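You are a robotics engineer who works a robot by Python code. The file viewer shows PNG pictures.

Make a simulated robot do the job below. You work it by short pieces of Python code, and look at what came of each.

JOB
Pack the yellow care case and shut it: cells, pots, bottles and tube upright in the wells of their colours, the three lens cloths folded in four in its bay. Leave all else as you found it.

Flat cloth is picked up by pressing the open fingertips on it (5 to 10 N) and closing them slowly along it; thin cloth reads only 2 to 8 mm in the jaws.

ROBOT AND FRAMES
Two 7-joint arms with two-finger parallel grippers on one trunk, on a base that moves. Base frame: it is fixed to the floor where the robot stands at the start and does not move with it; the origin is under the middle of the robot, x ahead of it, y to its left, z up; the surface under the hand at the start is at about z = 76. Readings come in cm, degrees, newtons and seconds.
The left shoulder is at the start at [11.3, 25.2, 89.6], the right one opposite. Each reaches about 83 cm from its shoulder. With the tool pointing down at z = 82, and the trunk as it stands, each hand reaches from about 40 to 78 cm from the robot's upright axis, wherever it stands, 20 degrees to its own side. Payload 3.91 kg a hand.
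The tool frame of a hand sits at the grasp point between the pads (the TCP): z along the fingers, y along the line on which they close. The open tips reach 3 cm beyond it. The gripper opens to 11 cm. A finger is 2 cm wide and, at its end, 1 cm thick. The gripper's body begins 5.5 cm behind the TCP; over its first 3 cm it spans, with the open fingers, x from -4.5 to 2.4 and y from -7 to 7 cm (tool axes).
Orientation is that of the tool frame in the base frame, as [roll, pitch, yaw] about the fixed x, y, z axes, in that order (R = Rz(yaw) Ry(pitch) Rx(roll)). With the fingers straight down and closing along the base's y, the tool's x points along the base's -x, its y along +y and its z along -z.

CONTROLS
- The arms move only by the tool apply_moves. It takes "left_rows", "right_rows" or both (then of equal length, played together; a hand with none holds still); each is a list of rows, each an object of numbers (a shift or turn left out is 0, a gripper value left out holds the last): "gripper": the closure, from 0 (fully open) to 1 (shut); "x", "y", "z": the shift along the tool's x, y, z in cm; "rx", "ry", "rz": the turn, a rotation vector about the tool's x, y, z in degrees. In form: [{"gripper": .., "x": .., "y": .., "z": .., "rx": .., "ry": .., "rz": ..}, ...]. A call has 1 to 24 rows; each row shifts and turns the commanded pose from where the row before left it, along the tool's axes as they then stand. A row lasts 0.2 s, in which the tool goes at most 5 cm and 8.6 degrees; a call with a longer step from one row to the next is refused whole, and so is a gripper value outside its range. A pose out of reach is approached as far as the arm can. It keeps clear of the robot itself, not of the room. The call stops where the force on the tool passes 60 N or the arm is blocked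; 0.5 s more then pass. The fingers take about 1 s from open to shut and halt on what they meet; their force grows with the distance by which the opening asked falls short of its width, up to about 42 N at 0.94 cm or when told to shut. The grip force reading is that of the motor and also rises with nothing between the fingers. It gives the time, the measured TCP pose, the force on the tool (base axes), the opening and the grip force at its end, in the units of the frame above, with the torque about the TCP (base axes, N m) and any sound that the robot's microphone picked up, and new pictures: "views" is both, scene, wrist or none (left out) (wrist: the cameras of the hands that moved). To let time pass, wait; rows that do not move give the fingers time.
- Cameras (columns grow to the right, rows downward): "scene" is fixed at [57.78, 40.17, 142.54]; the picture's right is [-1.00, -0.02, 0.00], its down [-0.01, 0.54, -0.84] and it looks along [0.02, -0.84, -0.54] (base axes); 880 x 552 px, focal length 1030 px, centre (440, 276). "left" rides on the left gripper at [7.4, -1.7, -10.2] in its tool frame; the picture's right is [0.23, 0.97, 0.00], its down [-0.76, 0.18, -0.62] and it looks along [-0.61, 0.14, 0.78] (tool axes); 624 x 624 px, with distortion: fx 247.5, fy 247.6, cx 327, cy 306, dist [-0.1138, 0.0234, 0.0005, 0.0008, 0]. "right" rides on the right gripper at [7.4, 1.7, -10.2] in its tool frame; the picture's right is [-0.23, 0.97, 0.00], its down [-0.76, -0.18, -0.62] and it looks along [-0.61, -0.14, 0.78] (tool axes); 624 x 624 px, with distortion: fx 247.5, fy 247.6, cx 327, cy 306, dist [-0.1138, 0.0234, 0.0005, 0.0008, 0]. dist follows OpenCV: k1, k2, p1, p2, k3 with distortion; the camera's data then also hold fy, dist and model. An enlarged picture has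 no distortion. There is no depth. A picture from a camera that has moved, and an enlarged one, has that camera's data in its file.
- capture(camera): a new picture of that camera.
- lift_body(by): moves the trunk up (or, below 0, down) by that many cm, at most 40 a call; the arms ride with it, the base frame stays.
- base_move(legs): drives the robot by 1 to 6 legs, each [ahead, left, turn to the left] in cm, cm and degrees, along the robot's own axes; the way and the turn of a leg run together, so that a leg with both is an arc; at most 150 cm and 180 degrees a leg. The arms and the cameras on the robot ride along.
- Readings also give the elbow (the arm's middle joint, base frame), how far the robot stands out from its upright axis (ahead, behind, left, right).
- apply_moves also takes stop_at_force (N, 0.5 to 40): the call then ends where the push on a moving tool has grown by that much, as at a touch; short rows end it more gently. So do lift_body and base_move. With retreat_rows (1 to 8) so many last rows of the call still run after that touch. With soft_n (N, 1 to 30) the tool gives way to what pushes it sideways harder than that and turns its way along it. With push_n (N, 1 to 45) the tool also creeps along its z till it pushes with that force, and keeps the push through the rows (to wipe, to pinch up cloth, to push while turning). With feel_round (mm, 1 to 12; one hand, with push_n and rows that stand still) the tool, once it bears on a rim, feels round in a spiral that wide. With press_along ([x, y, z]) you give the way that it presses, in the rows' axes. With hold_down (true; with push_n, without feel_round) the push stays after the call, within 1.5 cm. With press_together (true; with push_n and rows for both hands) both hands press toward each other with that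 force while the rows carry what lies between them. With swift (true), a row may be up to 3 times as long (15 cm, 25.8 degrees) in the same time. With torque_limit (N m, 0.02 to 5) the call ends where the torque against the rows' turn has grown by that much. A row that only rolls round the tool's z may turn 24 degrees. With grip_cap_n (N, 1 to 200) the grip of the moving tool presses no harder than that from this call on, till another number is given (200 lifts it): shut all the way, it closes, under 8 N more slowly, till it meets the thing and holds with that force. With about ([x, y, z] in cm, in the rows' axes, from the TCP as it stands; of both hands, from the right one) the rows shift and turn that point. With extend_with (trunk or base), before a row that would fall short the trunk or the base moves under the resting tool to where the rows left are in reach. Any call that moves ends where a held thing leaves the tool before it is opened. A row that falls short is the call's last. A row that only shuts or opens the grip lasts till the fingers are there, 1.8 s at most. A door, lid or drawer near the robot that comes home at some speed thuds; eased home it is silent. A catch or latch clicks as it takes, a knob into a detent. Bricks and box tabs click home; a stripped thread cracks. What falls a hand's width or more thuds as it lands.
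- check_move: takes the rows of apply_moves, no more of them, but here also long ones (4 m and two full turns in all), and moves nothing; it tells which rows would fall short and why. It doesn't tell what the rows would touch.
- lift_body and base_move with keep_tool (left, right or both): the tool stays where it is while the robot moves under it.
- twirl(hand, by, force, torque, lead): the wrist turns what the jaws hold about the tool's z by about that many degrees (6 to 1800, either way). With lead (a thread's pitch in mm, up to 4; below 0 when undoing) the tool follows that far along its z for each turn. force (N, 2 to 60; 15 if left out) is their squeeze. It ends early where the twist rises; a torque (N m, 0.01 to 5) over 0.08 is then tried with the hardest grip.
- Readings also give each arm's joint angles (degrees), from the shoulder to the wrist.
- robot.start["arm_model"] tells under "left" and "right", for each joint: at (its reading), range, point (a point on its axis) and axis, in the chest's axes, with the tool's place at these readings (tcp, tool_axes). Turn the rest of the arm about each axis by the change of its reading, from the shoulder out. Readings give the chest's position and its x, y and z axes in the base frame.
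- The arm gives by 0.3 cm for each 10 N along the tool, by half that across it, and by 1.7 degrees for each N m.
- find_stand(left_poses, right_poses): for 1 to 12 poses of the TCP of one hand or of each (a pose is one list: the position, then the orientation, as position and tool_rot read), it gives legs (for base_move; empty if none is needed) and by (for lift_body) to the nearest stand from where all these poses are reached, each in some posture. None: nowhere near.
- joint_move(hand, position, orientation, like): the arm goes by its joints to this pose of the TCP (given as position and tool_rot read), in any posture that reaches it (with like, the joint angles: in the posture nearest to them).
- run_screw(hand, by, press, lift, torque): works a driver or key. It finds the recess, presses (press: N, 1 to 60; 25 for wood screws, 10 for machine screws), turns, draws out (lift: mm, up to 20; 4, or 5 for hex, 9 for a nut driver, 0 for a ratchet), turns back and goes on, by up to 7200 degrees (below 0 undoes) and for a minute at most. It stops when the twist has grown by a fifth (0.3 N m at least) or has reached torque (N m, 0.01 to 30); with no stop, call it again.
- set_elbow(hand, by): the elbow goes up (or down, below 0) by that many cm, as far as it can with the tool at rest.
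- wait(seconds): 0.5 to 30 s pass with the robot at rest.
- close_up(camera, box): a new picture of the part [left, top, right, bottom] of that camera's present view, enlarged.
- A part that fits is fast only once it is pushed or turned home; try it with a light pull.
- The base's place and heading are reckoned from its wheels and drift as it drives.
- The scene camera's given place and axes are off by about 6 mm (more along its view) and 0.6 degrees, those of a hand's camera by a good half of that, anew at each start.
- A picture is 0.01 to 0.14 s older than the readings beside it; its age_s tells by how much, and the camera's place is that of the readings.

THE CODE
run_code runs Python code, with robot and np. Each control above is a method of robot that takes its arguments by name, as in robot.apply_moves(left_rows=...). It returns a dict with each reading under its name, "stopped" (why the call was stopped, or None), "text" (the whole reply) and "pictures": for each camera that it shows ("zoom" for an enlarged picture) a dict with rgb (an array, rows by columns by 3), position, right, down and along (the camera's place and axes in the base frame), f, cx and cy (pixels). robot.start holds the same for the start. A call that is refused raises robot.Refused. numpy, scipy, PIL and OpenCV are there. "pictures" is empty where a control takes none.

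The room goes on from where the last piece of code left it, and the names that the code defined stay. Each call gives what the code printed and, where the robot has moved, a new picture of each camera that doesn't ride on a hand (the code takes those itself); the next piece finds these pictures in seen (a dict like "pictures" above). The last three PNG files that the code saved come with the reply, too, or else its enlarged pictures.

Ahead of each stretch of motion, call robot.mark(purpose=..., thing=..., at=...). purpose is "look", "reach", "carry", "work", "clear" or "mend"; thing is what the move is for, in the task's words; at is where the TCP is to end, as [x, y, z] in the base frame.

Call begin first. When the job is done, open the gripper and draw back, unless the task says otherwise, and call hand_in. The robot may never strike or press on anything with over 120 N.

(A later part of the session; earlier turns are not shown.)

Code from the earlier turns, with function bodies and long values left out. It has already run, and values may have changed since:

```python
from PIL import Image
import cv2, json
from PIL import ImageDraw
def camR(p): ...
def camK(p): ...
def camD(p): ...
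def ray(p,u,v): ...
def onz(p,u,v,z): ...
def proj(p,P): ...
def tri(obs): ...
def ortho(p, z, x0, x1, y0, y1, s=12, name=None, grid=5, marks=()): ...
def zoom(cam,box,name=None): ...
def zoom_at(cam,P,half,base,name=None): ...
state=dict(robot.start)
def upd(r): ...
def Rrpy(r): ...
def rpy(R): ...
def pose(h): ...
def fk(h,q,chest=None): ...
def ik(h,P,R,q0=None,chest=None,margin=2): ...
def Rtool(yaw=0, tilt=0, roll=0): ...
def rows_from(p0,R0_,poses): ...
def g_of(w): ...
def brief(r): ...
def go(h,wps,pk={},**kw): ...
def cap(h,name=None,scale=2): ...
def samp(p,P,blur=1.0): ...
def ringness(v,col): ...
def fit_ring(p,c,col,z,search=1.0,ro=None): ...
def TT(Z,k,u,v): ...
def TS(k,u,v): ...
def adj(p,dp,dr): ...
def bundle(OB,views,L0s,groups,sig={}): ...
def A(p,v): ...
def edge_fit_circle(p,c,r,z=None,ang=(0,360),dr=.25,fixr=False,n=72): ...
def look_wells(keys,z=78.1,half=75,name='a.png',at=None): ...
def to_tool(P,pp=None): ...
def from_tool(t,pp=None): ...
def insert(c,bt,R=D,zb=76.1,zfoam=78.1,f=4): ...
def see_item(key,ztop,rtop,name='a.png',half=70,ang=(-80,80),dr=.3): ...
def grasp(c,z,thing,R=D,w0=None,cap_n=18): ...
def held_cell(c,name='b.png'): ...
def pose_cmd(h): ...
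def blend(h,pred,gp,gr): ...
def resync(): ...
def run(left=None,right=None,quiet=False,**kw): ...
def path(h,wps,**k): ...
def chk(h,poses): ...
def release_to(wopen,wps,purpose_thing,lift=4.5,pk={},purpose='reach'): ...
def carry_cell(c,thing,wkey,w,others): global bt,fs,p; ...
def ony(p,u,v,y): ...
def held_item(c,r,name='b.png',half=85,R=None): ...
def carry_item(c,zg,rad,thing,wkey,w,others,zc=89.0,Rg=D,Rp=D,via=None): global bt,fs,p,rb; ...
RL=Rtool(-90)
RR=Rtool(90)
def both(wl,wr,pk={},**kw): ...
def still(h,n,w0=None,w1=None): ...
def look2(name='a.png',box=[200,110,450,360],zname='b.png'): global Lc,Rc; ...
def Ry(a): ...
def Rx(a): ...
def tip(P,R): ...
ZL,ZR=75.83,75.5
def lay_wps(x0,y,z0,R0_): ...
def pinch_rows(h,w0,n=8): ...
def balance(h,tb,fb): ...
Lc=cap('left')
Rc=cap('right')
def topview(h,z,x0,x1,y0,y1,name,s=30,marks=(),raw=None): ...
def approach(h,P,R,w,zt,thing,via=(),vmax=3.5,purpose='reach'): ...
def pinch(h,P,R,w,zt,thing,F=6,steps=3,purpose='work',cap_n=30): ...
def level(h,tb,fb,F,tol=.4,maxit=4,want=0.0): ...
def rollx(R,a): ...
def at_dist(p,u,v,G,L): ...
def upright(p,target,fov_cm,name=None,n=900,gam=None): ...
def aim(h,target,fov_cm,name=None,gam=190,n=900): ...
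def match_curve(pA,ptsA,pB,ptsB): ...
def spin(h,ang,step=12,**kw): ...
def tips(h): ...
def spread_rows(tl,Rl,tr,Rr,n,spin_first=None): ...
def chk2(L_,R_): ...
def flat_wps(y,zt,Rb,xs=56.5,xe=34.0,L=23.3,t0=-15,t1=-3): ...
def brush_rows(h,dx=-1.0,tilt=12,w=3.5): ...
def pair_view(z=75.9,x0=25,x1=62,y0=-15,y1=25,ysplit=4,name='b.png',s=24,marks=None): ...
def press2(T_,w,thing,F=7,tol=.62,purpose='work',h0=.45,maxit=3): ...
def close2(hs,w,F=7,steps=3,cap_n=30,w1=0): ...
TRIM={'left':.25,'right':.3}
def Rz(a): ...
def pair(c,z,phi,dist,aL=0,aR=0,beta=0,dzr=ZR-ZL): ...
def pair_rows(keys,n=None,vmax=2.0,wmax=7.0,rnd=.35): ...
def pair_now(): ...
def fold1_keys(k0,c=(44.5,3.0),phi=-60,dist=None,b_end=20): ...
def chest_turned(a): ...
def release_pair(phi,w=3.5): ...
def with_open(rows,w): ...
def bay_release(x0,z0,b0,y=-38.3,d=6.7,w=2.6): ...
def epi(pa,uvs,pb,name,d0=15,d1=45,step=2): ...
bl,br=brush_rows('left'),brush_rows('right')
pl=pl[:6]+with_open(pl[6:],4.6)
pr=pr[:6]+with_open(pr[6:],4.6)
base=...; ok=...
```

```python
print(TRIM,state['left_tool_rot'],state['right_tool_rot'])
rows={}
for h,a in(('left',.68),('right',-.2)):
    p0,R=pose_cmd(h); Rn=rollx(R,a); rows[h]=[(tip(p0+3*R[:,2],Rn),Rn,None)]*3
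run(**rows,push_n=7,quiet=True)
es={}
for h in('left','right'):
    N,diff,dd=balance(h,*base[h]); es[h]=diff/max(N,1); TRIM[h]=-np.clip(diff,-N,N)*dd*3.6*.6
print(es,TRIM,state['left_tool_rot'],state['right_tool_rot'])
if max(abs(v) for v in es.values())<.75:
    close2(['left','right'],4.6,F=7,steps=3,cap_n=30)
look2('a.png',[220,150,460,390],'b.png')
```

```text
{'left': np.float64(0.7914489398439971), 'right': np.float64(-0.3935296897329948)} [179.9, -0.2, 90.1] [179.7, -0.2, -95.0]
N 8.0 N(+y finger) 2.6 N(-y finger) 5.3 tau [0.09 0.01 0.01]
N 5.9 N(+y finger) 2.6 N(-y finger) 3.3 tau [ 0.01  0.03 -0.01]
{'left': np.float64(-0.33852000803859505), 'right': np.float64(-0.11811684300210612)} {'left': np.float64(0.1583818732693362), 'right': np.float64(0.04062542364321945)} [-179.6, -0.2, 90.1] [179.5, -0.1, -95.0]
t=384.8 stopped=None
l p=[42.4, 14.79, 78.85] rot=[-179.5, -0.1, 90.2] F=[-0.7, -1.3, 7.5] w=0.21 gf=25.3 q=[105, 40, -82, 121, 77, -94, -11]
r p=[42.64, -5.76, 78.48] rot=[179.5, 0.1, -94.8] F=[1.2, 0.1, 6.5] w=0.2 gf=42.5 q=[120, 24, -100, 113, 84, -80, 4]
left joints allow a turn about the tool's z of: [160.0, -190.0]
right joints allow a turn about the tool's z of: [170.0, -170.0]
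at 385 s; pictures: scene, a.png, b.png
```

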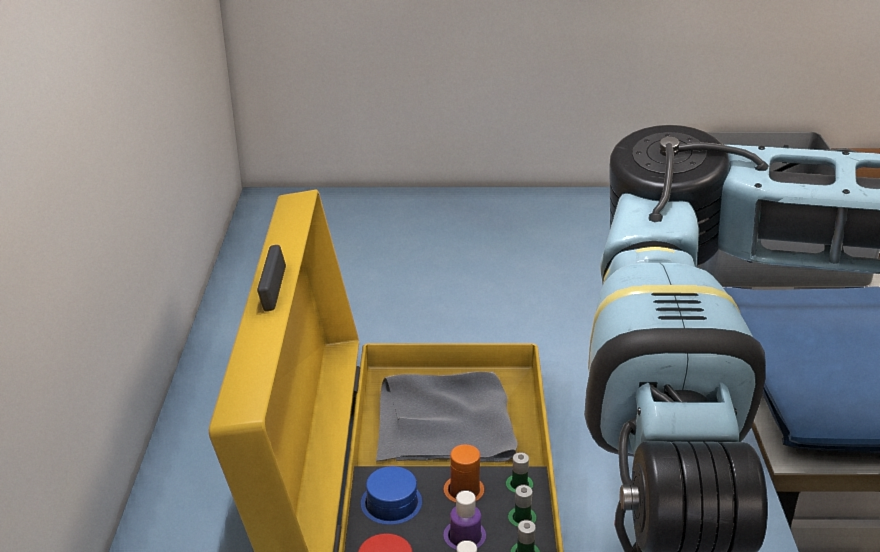

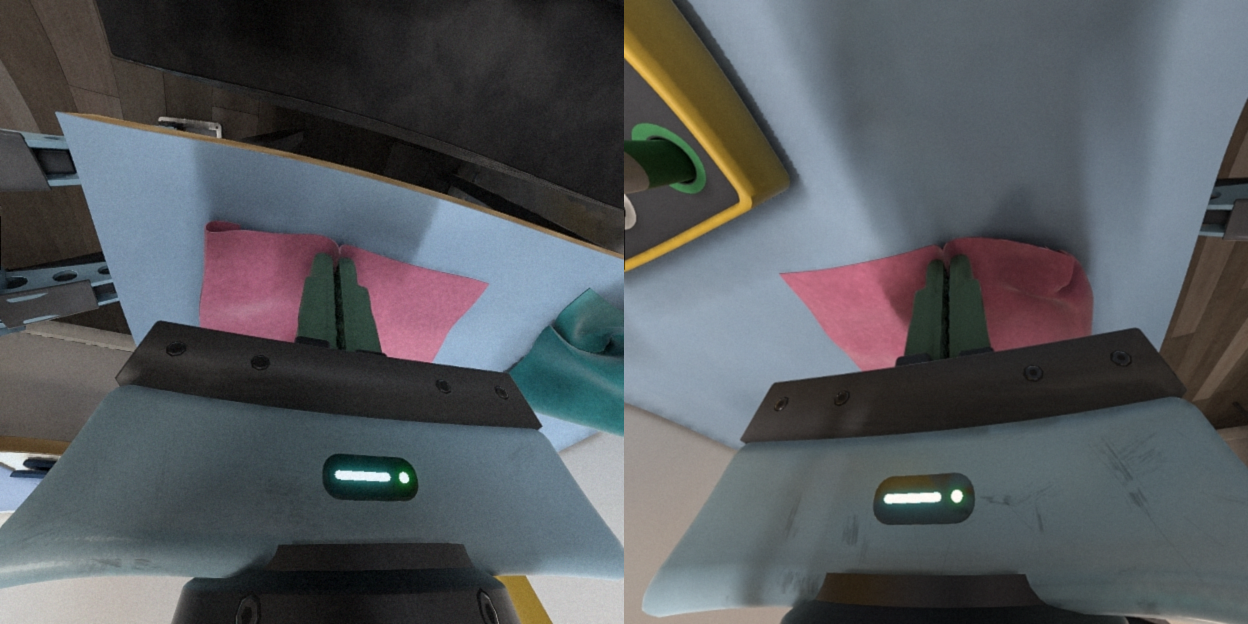

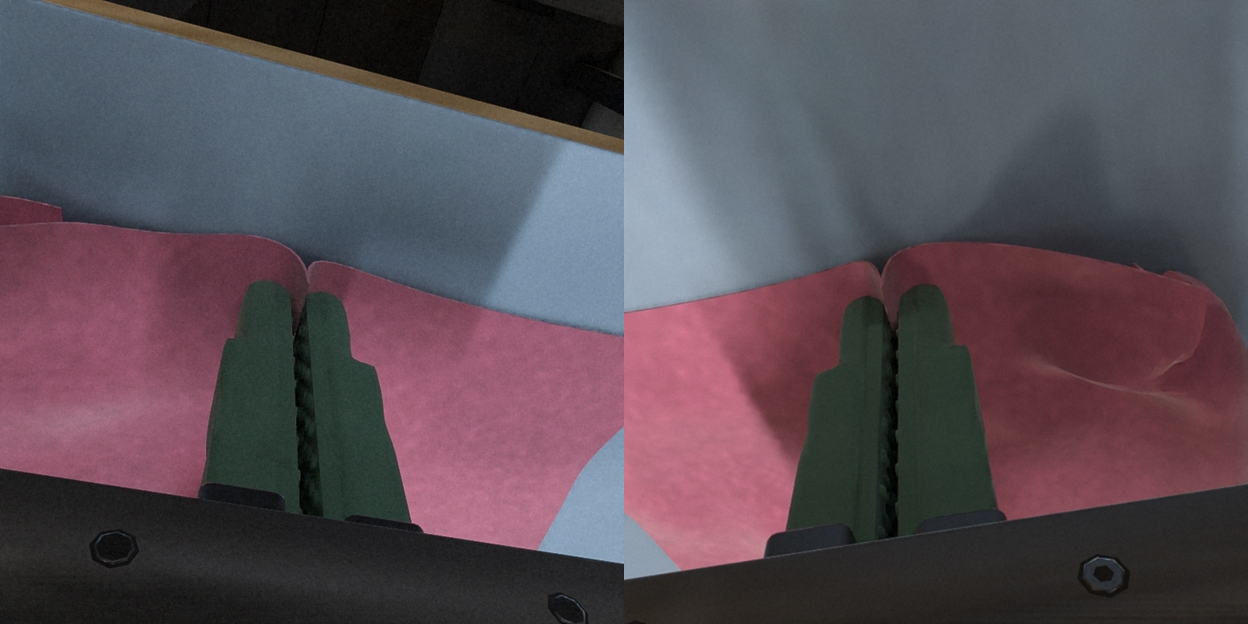

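```python
k0=pair_now(); print(k0)
Lr,Rr_=pair_rows([k0+[0,0,0],[k0[0]+.5,k0[1],ZL+13.5,k0[3],21.1,0,0,0]],vmax=1.8)
robot.mark(purpose='work',thing='pink lens cloth, first fold',at=list(Lr[-1][0]))
run(left=Lr,right=Rr_)
look2('a.png',[210,100,460,350],'b.png')
```

```text
[np.float64(42.493111876042605), np.float64(4.518146000288093), np.float64(75.85014398305474), 0.6775849687242642, 20.55985593928138]
t=387.1 stopped=None
l p=[42.86, 15.17, 92.08] rot=[-179.9, -0.1, 90.7] F=[-0.5, -1.3, 0.1] w=0.21 gf=25.6 q=[121, 40, -76, 121, 95, -102, -8]
r p=[43.1, -6.07, 91.67] rot=[180.0, 0.1, -89.4] F=[0.5, -0.3, -0.3] w=0.2 gf=25.6 q=[132, 26, -90, 113, 100, -90, -3]
left joints allow a turn about the tool's z of: [160.0, -180.0]
right joints allow a turn about the tool's z of: [190.0, -170.0]
at 388 s; pictures: scene, a.png, b.png
```

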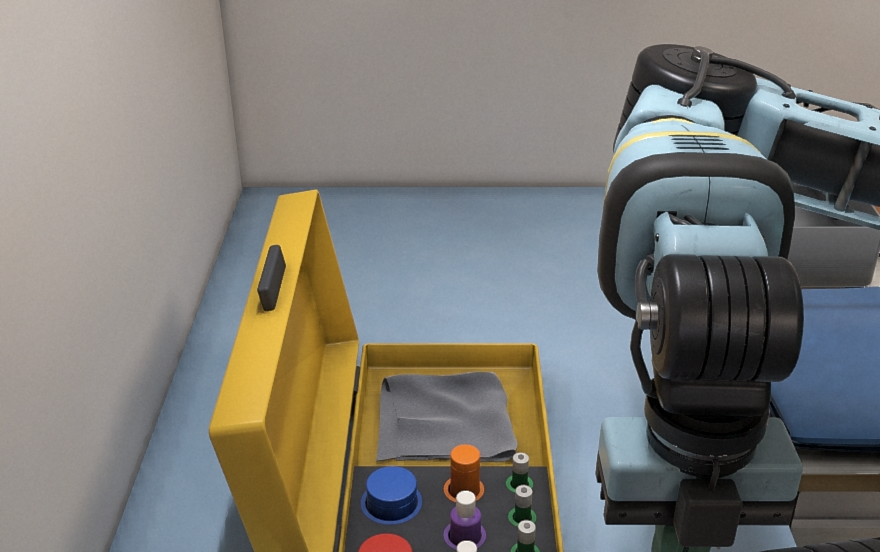

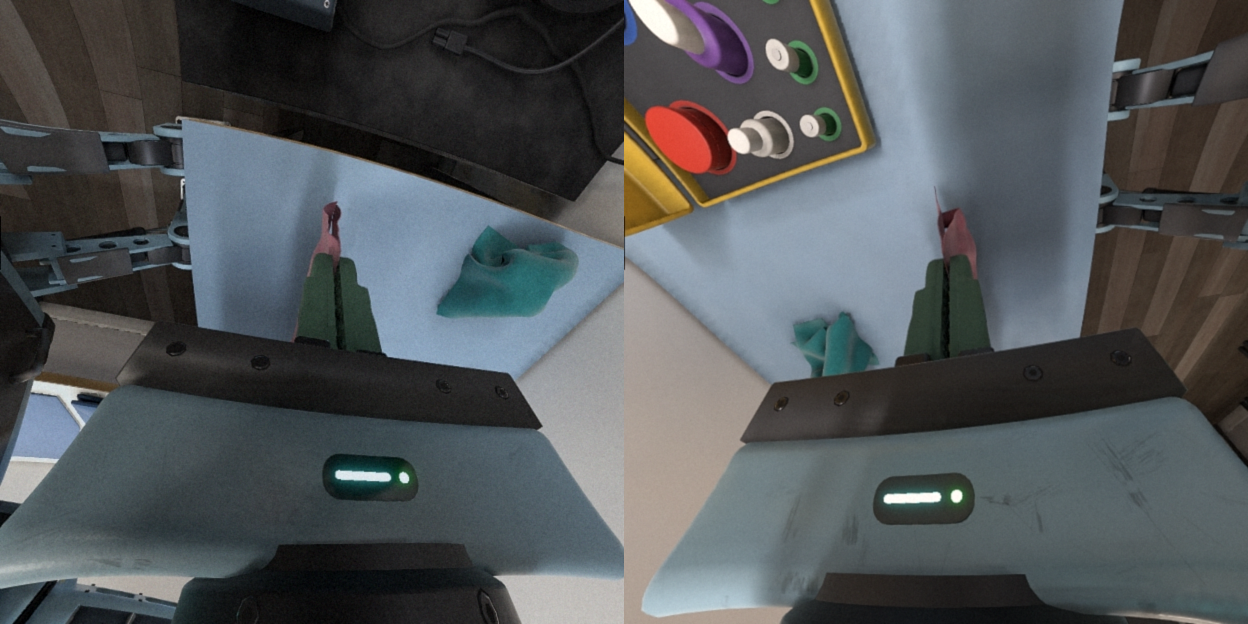

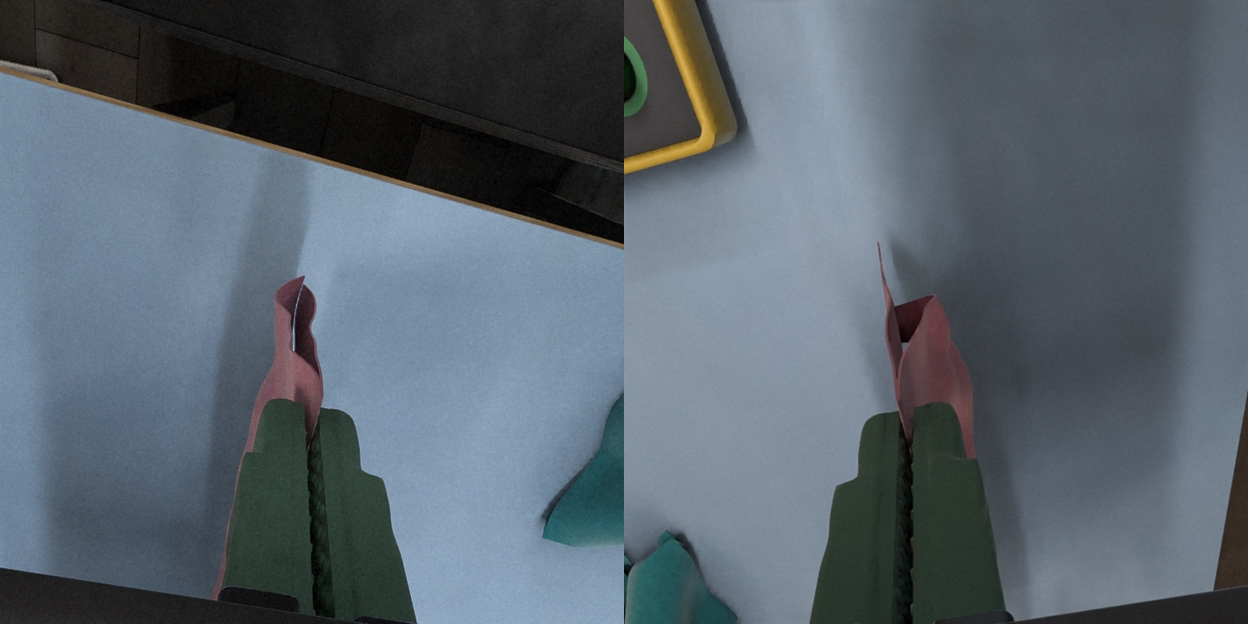

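```python
a=zoom('right',[280,170,380,270],'a.png'); b=zoom('left',[280,180,380,280],'b.png')
```

```text
at 388 s; pictures: a.png, b.png
```

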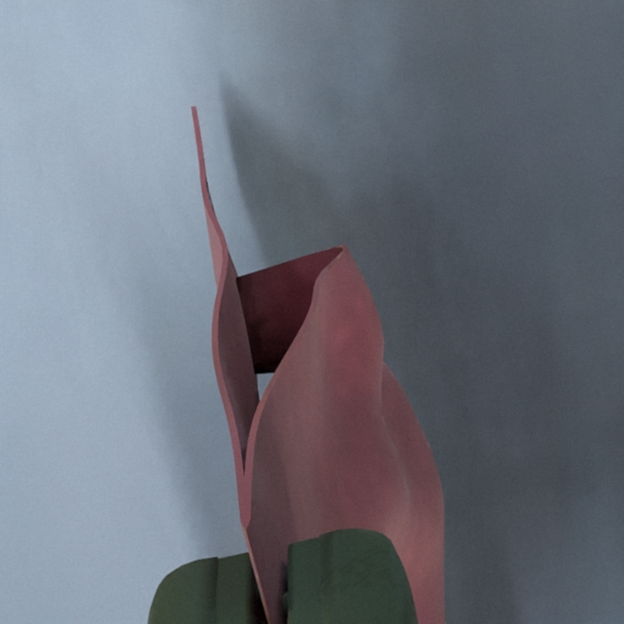

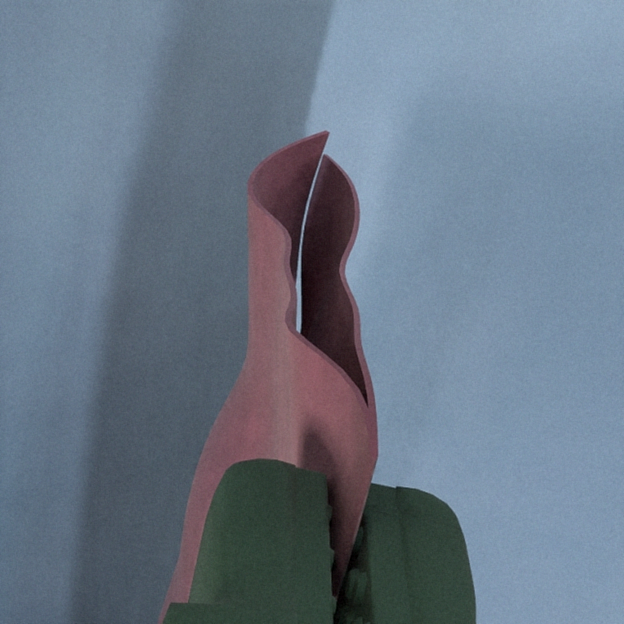

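```python
def fold1_rev(k0,c=(45.0,2.6),phi=-60,dist=21.1,b_end=-18):
    f=-(Rz(phi)@np.array([1.,0,0]))[:2]; c=np.array(c); o=c-6.6*f
    return [k0+[0,0,0],[*o,ZL+12.4,phi,dist,0,0,0],[*(o+1.6*f),ZL+10,phi,dist,0,0,-3],[*(o+7*f),ZL+5,phi,dist,0,0,b_end*.65],[*(o+12.0*f),ZL+1.0,phi,dist,0,0,b_end]]
for c,phi,b in(((45,2.6),-60,-18),((47,2.0),-60,-15),((47,2.0),-55,-12)):
    K=fold1_rev(pair_now(),c,phi,21.1,b); Lr,Rr_=pair_rows(K,vmax=1.7)
    print(c,phi,len(Lr),chk2(Lr,Rr_)[:300])
    for h,rw in(('left',Lr),('right',Rr_)):
        q=None
        for p in rw[::4]+[rw[-1]]: q,e=ik(h,p[0],p[1],q)
        print('  ',h,np.round(rw[-1][0],1),np.round(q),round(e,2))
```

```text
(45, 2.6) -60 20 every row is in reach
   left [51.  13.4 79.7] [107.  43. -83. 111.  76. -73. -82.] 0.0
   right [32.7  2.8 79.4] [ 128.   -5. -107.  113.   87.  -90.   88.] 0.0
(47, 2.0) -60 20 every row is in reach
   left [53.  12.6 79.7] [110.  38. -85. 104.  78. -75. -84.] 0.0
   right [34.8  2.1 79.4] [ 127.   -1. -106.  113.   86.  -89.   84.] 0.0
(47, 2.0) -55 20 every row is in reach
   left [52.2 13.  79.8] [111.  38. -86. 106.  78. -77. -77.] 0.0
   right [34.9  0.9 79.4] [ 126.    4. -105.  116.   84.  -87.   78.] 0.0
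at 388 s; pictures: scene
```

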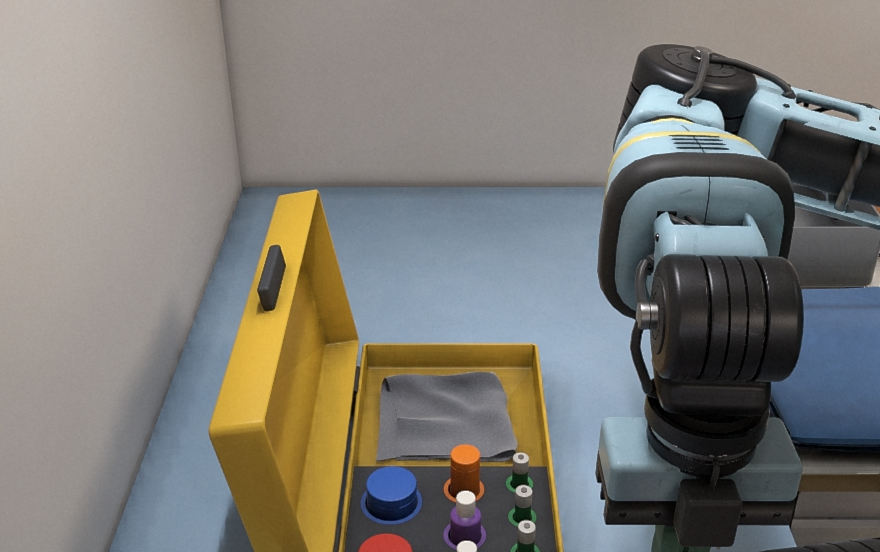

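```python
K=fold1_rev(pair_now(),(44.8,2.2),-60,21.1,-20); Lr,Rr_=pair_rows(K,vmax=1.7)
print(chk2(Lr,Rr_))
robot.mark(purpose='work',thing='pink lens cloth, first fold',at=list(Lr[-1][0]))
run(left=Lr,right=Rr_)
look2('a.png',[150,130,510,490],'b.png')
```

```text
every row is in reach
t=392.1 stopped=None
l p=[50.75, 13.06, 79.49] rot=[160.2, 0.2, 30.0] F=[-0.4, -1.7, 0.8] w=0.21 gf=25.7 q=[104, 43, -80, 112, 74, -73, -83]
r p=[32.41, 2.42, 79.08] rot=[-160.2, -0.1, -149.8] F=[1.0, -0.6, 0.4] w=0.2 gf=26.4 q=[128, -6, -107, 114, 87, -91, 89]
left joints allow a turn about the tool's z of: [90.0, -280.0]
right joints allow a turn about the tool's z of: [80.0, -260.0]
at 392 s; pictures: scene, a.png, b.png
```

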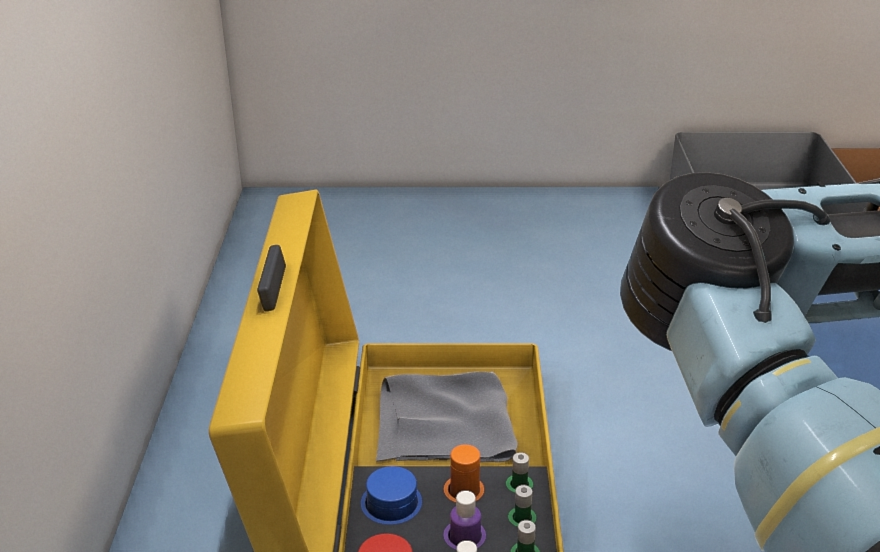

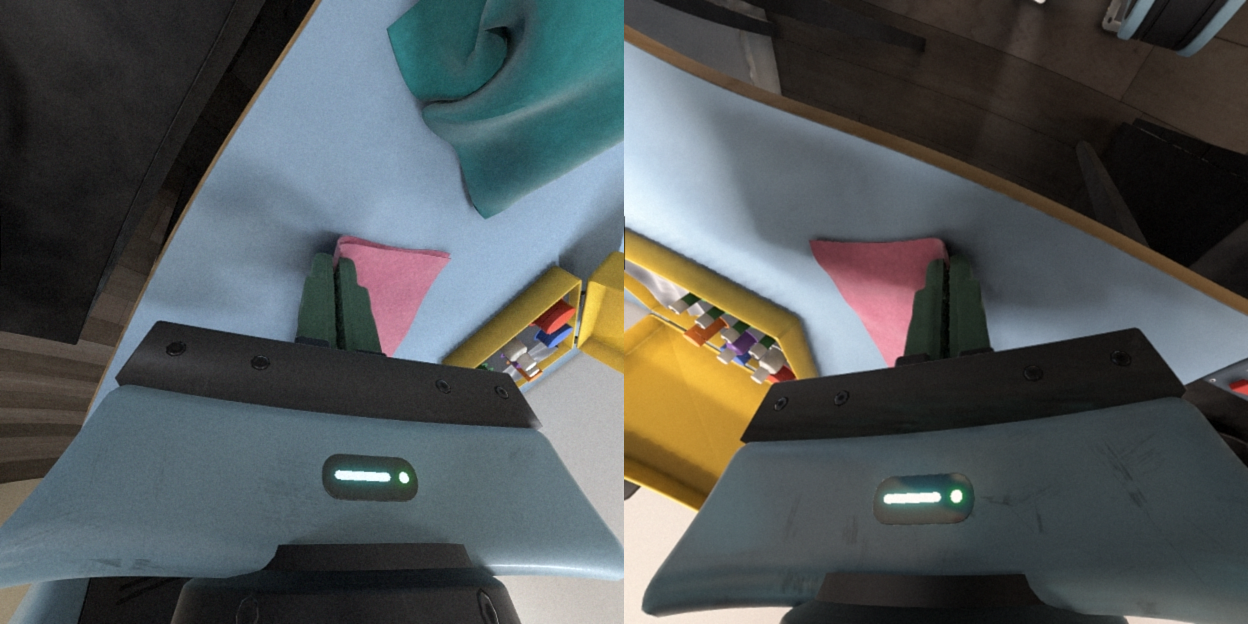

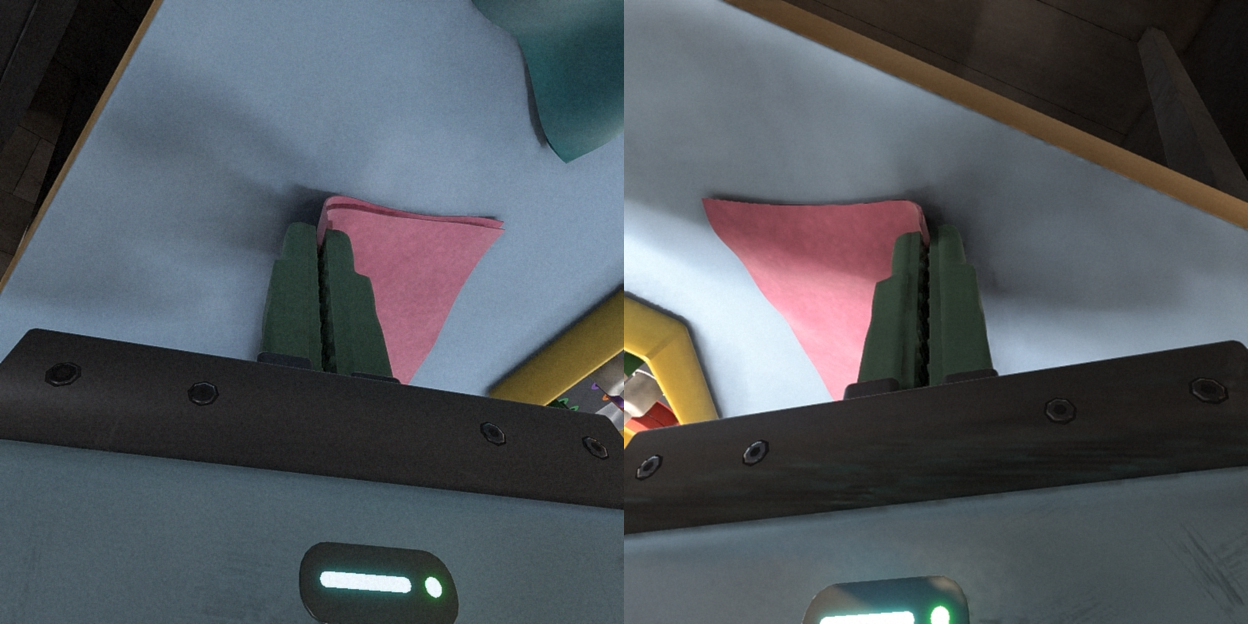

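```python
a=zoom('right',[175,190,335,350],None)
Image.fromarray((255*np.clip(a['rgb']/190,0,1)**.7).astype(np.uint8)).resize((1000,1000),Image.LANCZOS).save('a.png')
print(onz(Rc,187,240,75.8),onz(Lc,451,255,75.9),tips('right'),tips('left'))
```

```text
[36.36139921 -9.59774336 75.8       ] [57.56917587  3.37049597 75.9       ] [32.94746179  1.57934107 76.41525085] [51.24179471 12.15957095 76.77325135]
at 392 s; pictures: a.png
```

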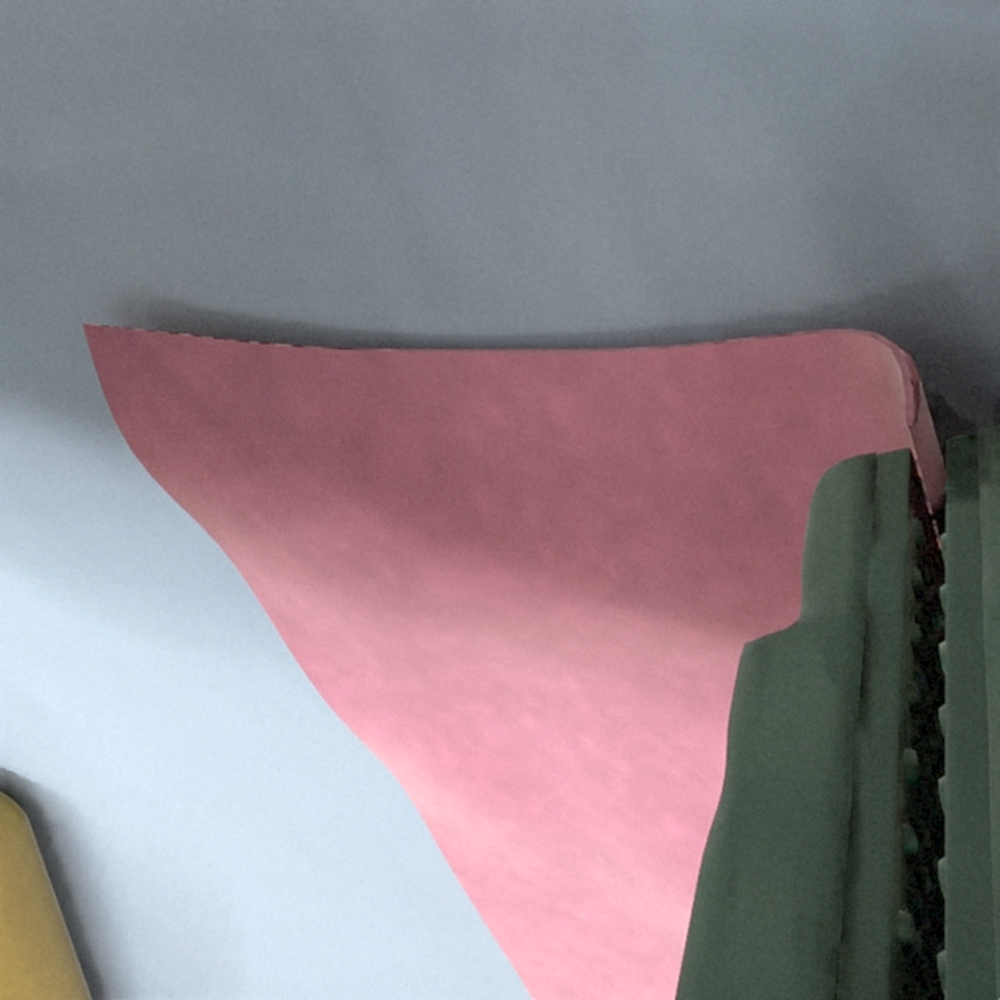

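```python
k0=pair_now()+[0,0,-20]; f=(Rz(-60)@np.array([1.,0,0]))[:2]; c0=np.array(k0[:2])
Lr,Rr_=pair_rows([k0,[*(c0+3*f),ZL+7,-60,21.1,0,0,-10],[*(c0+8*f),ZL+13.5,-60,21.2,0,0,0]],vmax=2.4)
robot.mark(purpose='mend',thing='pink lens cloth, turned-in corner',at=list(Lr[-1][0]))
run(left=Lr,right=Rr_)
a=zoom('right',[270,160,390,280],'a.png'); b=zoom('left',[270,160,390,280],'b.png')
```

```text
t=394.2 stopped=None
l p=[55.28, 5.3, 92.23] rot=[179.8, 0.1, 30.2] F=[-0.6, -1.4, 0.2] w=0.21 gf=24.8 q=[122, 16, -79, 83, 88, -101, -83]
r p=[36.94, -5.38, 91.91] rot=[-179.6, -0.1, -149.8] F=[0.6, -0.3, 0.4] w=0.2 gf=25.4 q=[134, 24, -90, 124, 101, -89, 69]
left joints allow a turn about the tool's z of: [80.0, -250.0]
right joints allow a turn about the tool's z of: [110.0, -240.0]
at 396 s; pictures: scene, a.png, b.png
```

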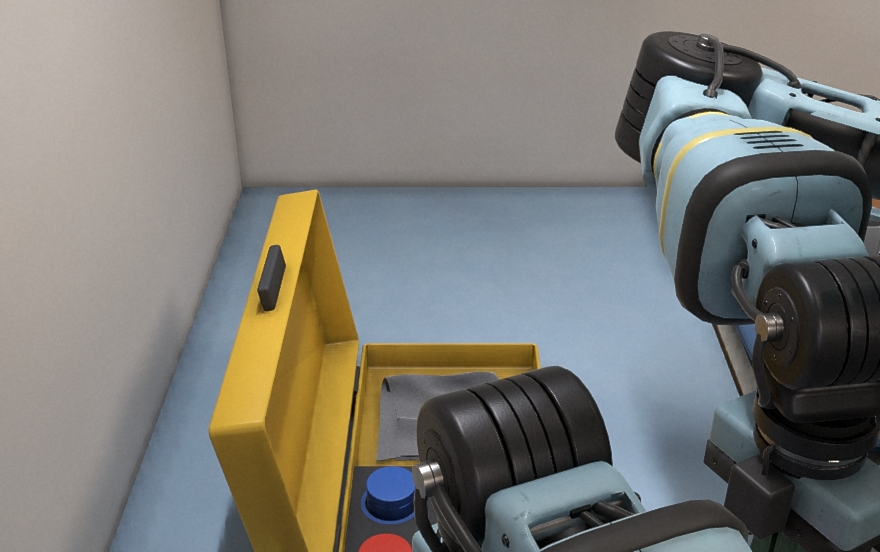

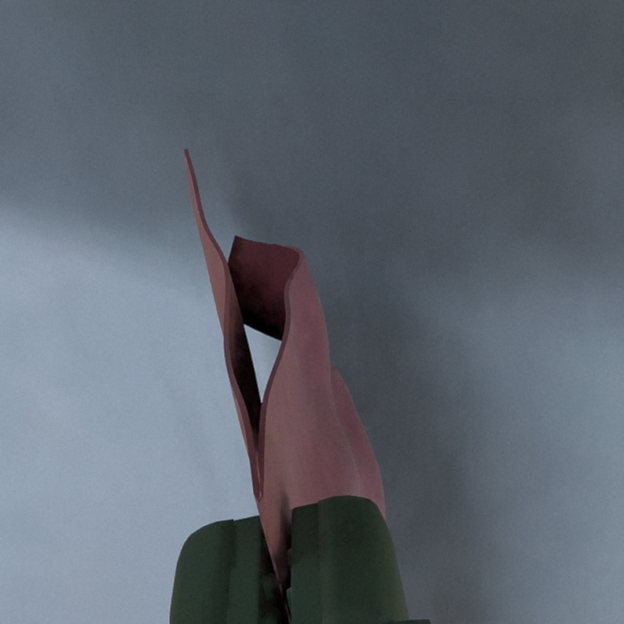

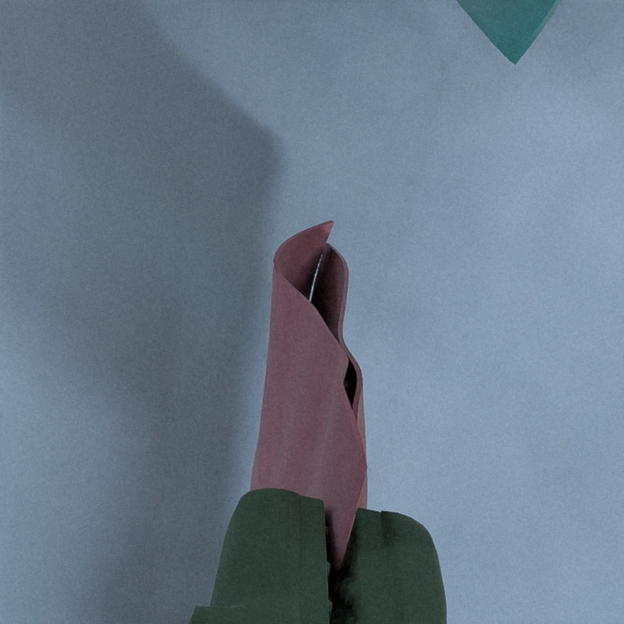

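```python
K=fold1_rev(pair_now(),(44.8,2.2),-60,21.1,-20); K[1][2]=ZL+12.0; Lr,Rr_=pair_rows(K,vmax=1.5)
robot.mark(purpose='work',thing='pink lens cloth, first fold',at=list(Lr[-1][0]))
run(left=Lr,right=Rr_)
look2('a.png',[150,130,510,490],'b.png')
a=zoom('right',[175,190,335,350],None)
Image.fromarray((255*np.clip(a['rgb']/190,0,1)**.7).astype(np.uint8)).resize((1000,1000),Image.LANCZOS).save('c.png')
```

```text
t=399.3 stopped=None
l p=[50.76, 13.04, 79.55] rot=[160.2, 0.1, 30.0] F=[-0.1, -1.4, 1.0] w=0.21 gf=25.5 q=[104, 43, -80, 112, 74, -73, -83]
r p=[32.5, 2.51, 79.2] rot=[-160.2, -0.1, -150.2] F=[0.9, -0.9, 0.1] w=0.2 gf=25.6 q=[127, -6, -106, 113, 87, -93, 89]
left joints allow a turn about the tool's z of: [90.0, -280.0]
right joints allow a turn about the tool's z of: [80.0, -260.0]
at 399 s; pictures: scene, a.png, b.png, c.png
```

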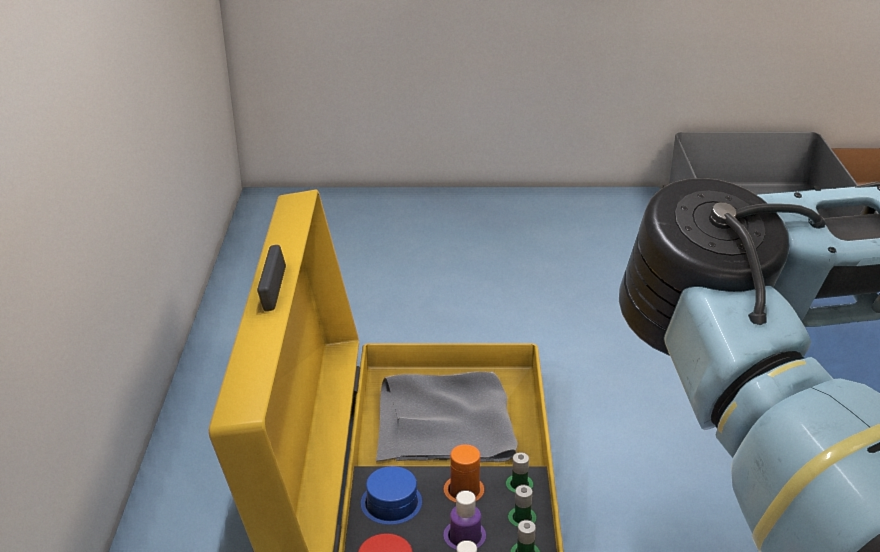

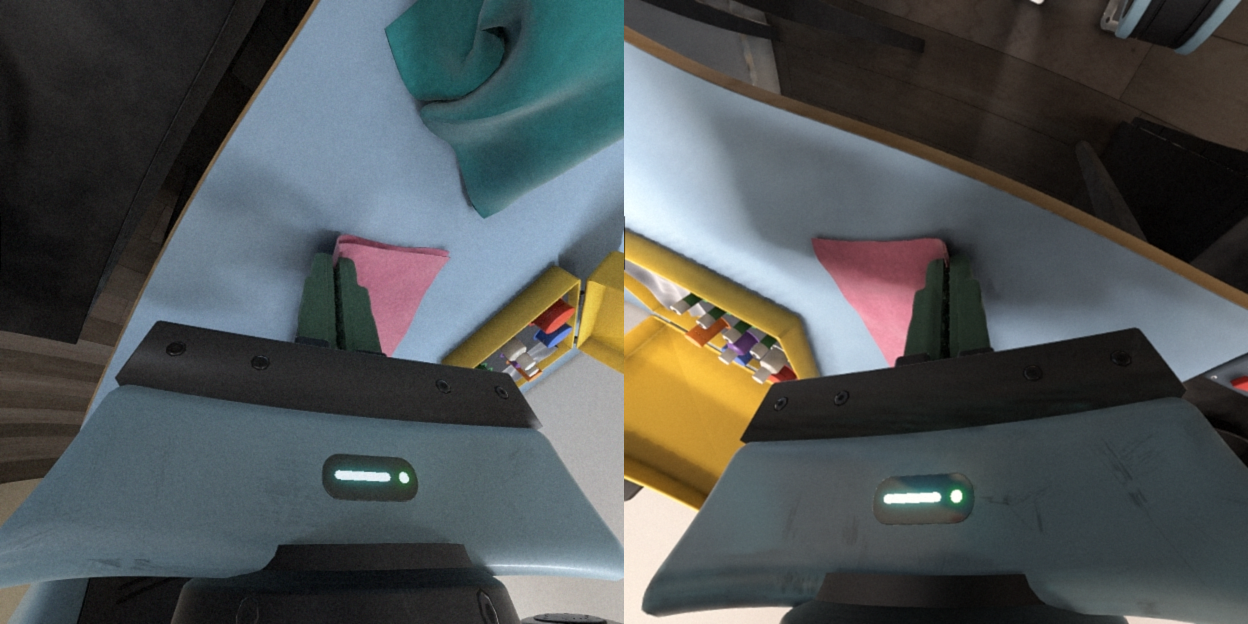

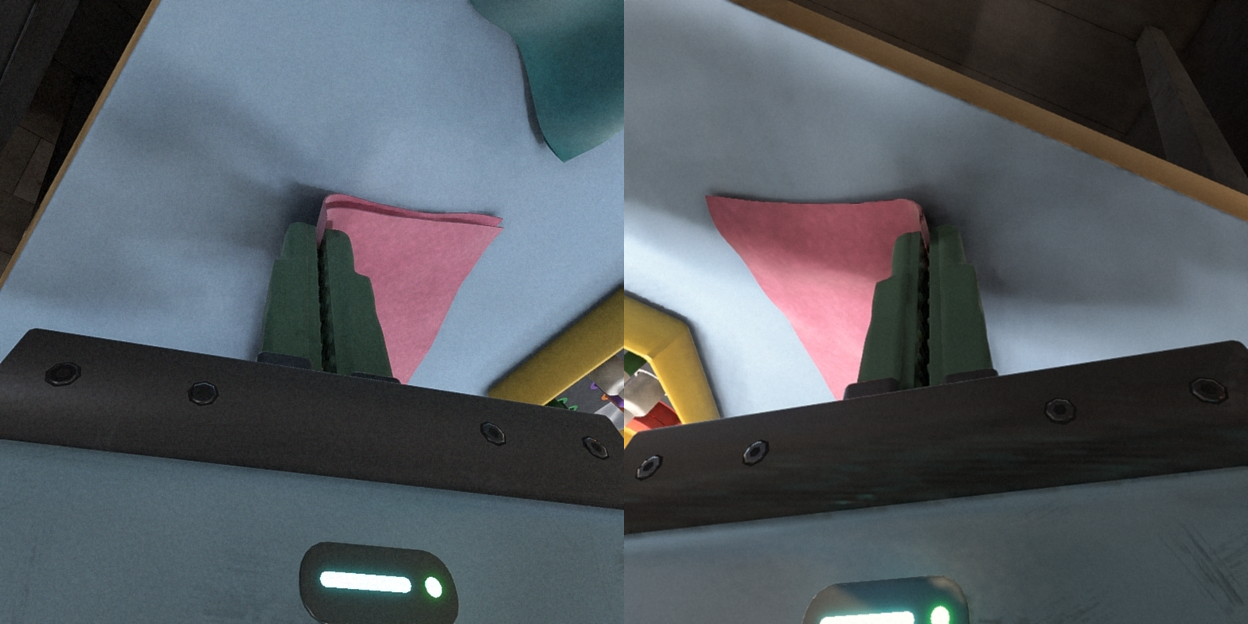

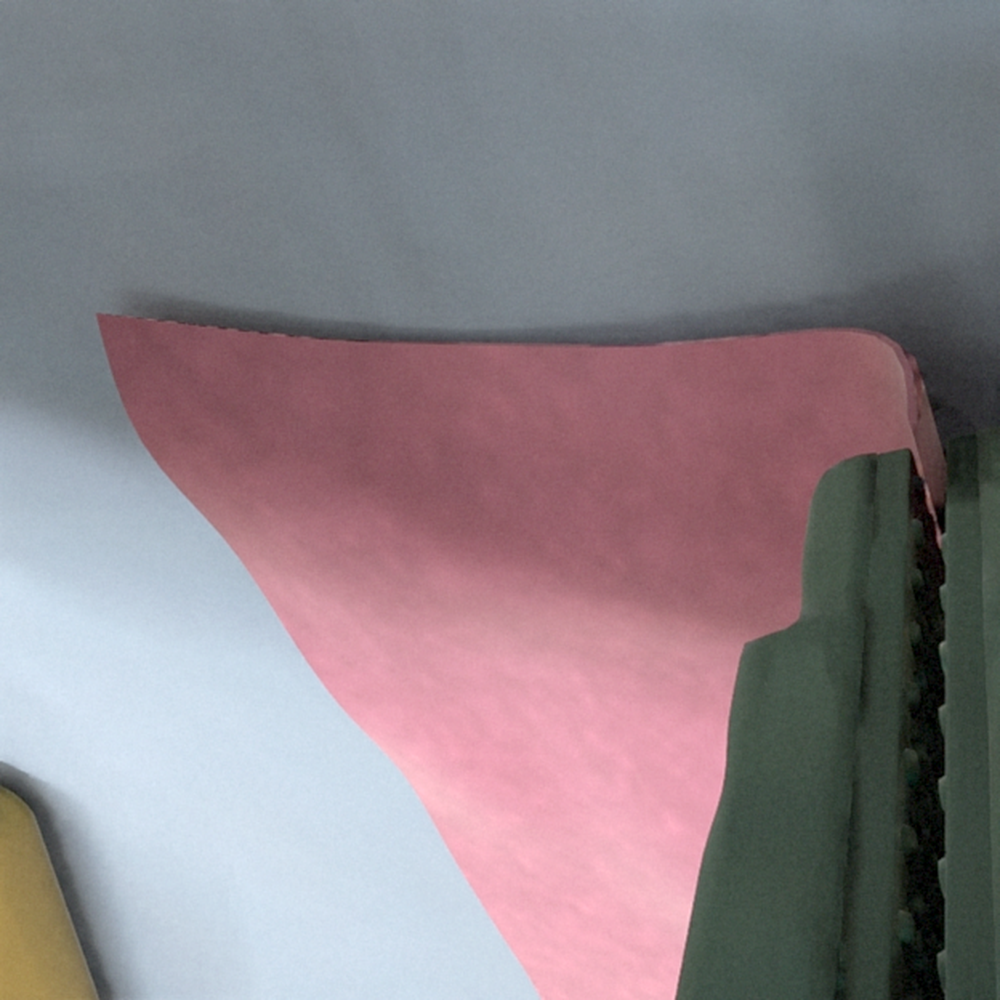

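```python
def release_orbit(sgn,cs,phi=-60,w=3.5,b0=20,zh=5.5,dist=9):
    k=pair_now(); f=sgn*(Rz(phi)@np.array([1.,0,0]))[:2]; c0=np.array(k[:2]); L_,R_=[],[]
    for a,b,c_ in((.3,.3,1.5),(.7,.8,3.0),(1.0,1.3,w),(1.2,2.4,w)):
        p,q=pair(c0+f*a,k[2]+b,phi,k[4],0,0,sgn*b0); L_.append(p+(g_of(c_),)); R_.append(q+(g_of(c_),))
    Lr,Rr_=pair_rows([[*(c0+f*1.2),k[2]+2.4,phi,k[4],0,0,sgn*b0],[*(c0+f*.5),ZL+7,phi+10,k[4],1,1,sgn*b0*.7],[*cs,ZL+7,-5,16,9,9,0],[*cs,ZL+zh,phi+90,dist,15,15,0]],vmax=2.5,wmax=7)
    n=len(Lr); ws=np.interp(np.arange(n),[2,n-3],[w,9.0])
    return L_+[(a,b,g_of(x)) for (a,b,_),x in zip(Lr,ws)],R_+[(a,b,g_of(x)) for (a,b,_),x in zip(Rr_,ws)]
pl,pr=release_orbit(-1,(44.4,2.9)); print(len(pl),chk2(pl,pr))
robot.mark(purpose='clear',thing='pink lens cloth',at=list(pl[3][0]))
run(left=pl[:4],right=pr[:4],quiet=True)
robot.mark(purpose='reach',thing='pink lens cloth, second fold',at=list(pl[-1][0]))
run(left=pl[4:],right=pr[4:])
look2('a.png',None)
```

```text
20 every row is in reach
t=404.1 stopped=None
l p=[41.74, 7.47, 84.19] rot=[-179.9, 15.1, 119.8] F=[-0.3, -1.9, 0.4] w=8.97 gf=0.1 q=[107, 35, -77, 126, 74, -87, 28]
r p=[47.14, -1.71, 83.9] rot=[179.8, 14.9, -59.8] F=[0.2, -1.0, -0.1] w=9.0 gf=0.0 q=[121, 23, -92, 99, 98, -77, -45]
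left joints allow a turn about the tool's z of: [200.0, -150.0]
right joints allow a turn about the tool's z of: [220.0, -120.0]
at 404 s; pictures: scene, a.png
```

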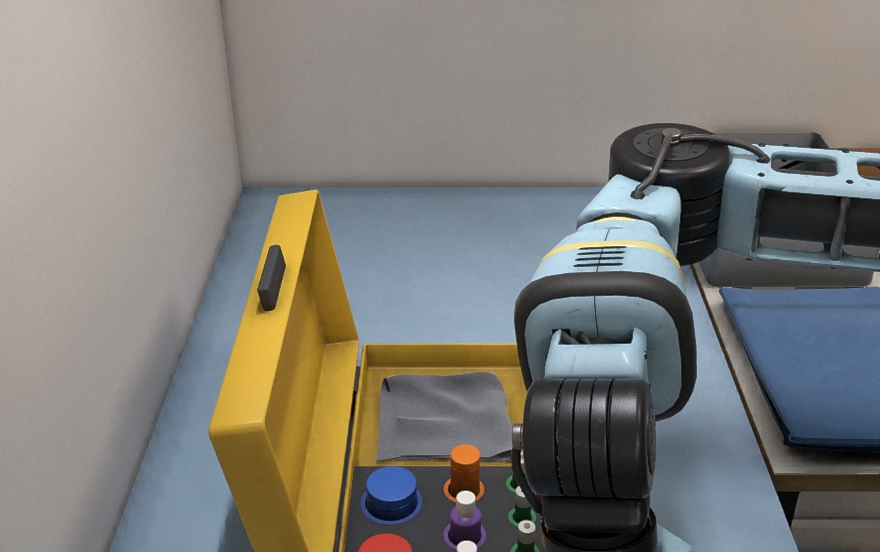

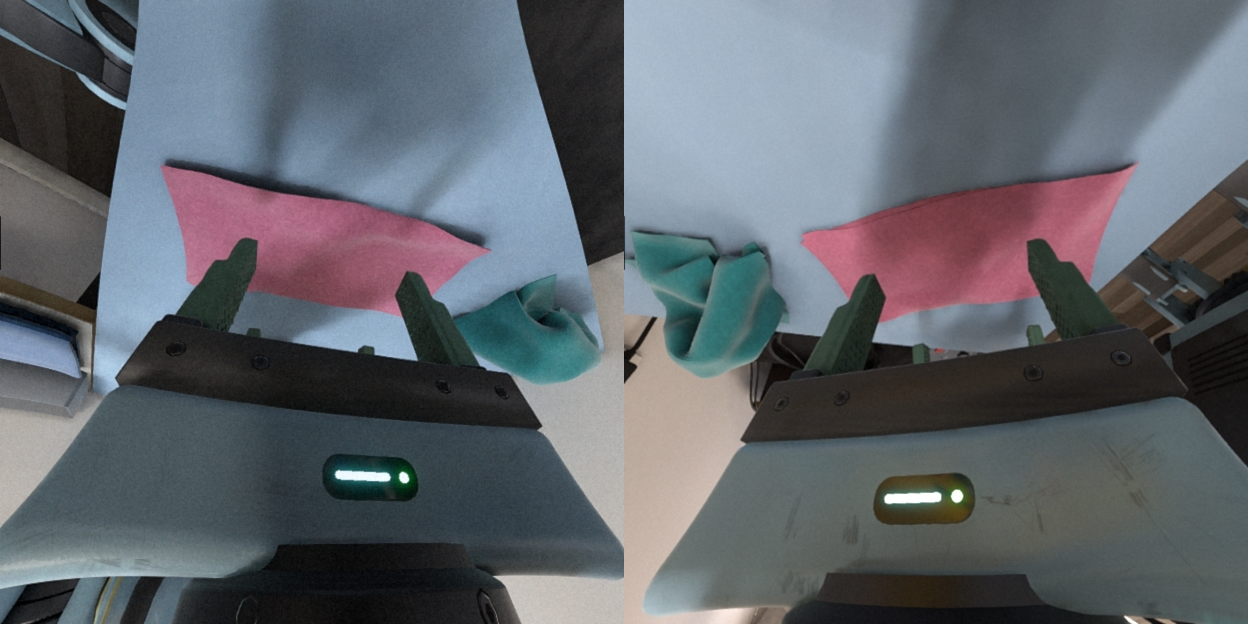

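```python
def strip_view(c,phi,name='b.png',zl=76.2,zr=75.9,s=34,U=15,V=9,marks=()):
    u=(Rz(phi)@np.array([1.,0,0])); v=(Rz(phi)@np.array([0,1.,0])); ims=[]
    for h,z in(('left',zl),('right',zr)):
        base=cap(h); cs=proj(base,[np.r_[c,z]+a*u+b*v for a in(-U,0,U) for b in(-V,0,V)]); u0,v0=cs.min(0); u1,v1=cs.max(0)
        half=min(max(u1-u0,v1-v0)/2+4,311); cu=np.clip((u0+u1)/2,half,624-half); cv_=np.clip((v0+v1)/2,half,624-half)
        p=zoom(h,[cu-half,cv_-half,cu+half,cv_+half])
        UU,VV=np.meshgrid(U-(np.arange(2*U*s)+.5)/s,V-(np.arange(2*V*s)+.5)/s,indexing='ij')
        P=np.r_[c,z]+UU.reshape(-1,1)*u+VV.reshape(-1,1)*v; uv=proj(p,P).astype(np.float32)
        im=cv2.remap(p['rgb'],uv[:,0].reshape(UU.shape),uv[:,1].reshape(UU.shape),cv2.INTER_CUBIC)
        I=Image.fromarray((255*np.clip(im/200,0,1)**.8).astype(np.uint8)); d=ImageDraw.Draw(I,'RGBA'); W,H=I.size
        for a in range(-14,15,2): d.line([(0,(U-a)*s),(W,(U-a)*s)],fill=(255,255,255,60)); d.text((2,(U-a)*s+1),'%d'%a,fill=(0,0,0,255))
        for b in range(-8,9,2): d.line([((V-b)*s,0),((V-b)*s,H)],fill=(255,255,255,60)); d.text(((V-b)*s+2,2),'%d'%b,fill=(0,0,0,255))
        for m in marks:
            x,y=(V-m[1])*s,(U-m[0])*s; d.line([(x-6,y),(x+6,y)],fill=(0,0,255,255)); d.line([(x,y-6),(x,y+6)],fill=(0,0,255,255))
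        ims.append(np.array(I))
    Image.fromarray(np.hstack(ims)).save(name)
strip_view((44.4,2.9),30)
r_=aim('right',[37,-7,76],10,'a.png')
```

```text
at 404 s; pictures: b.png, a.png
```

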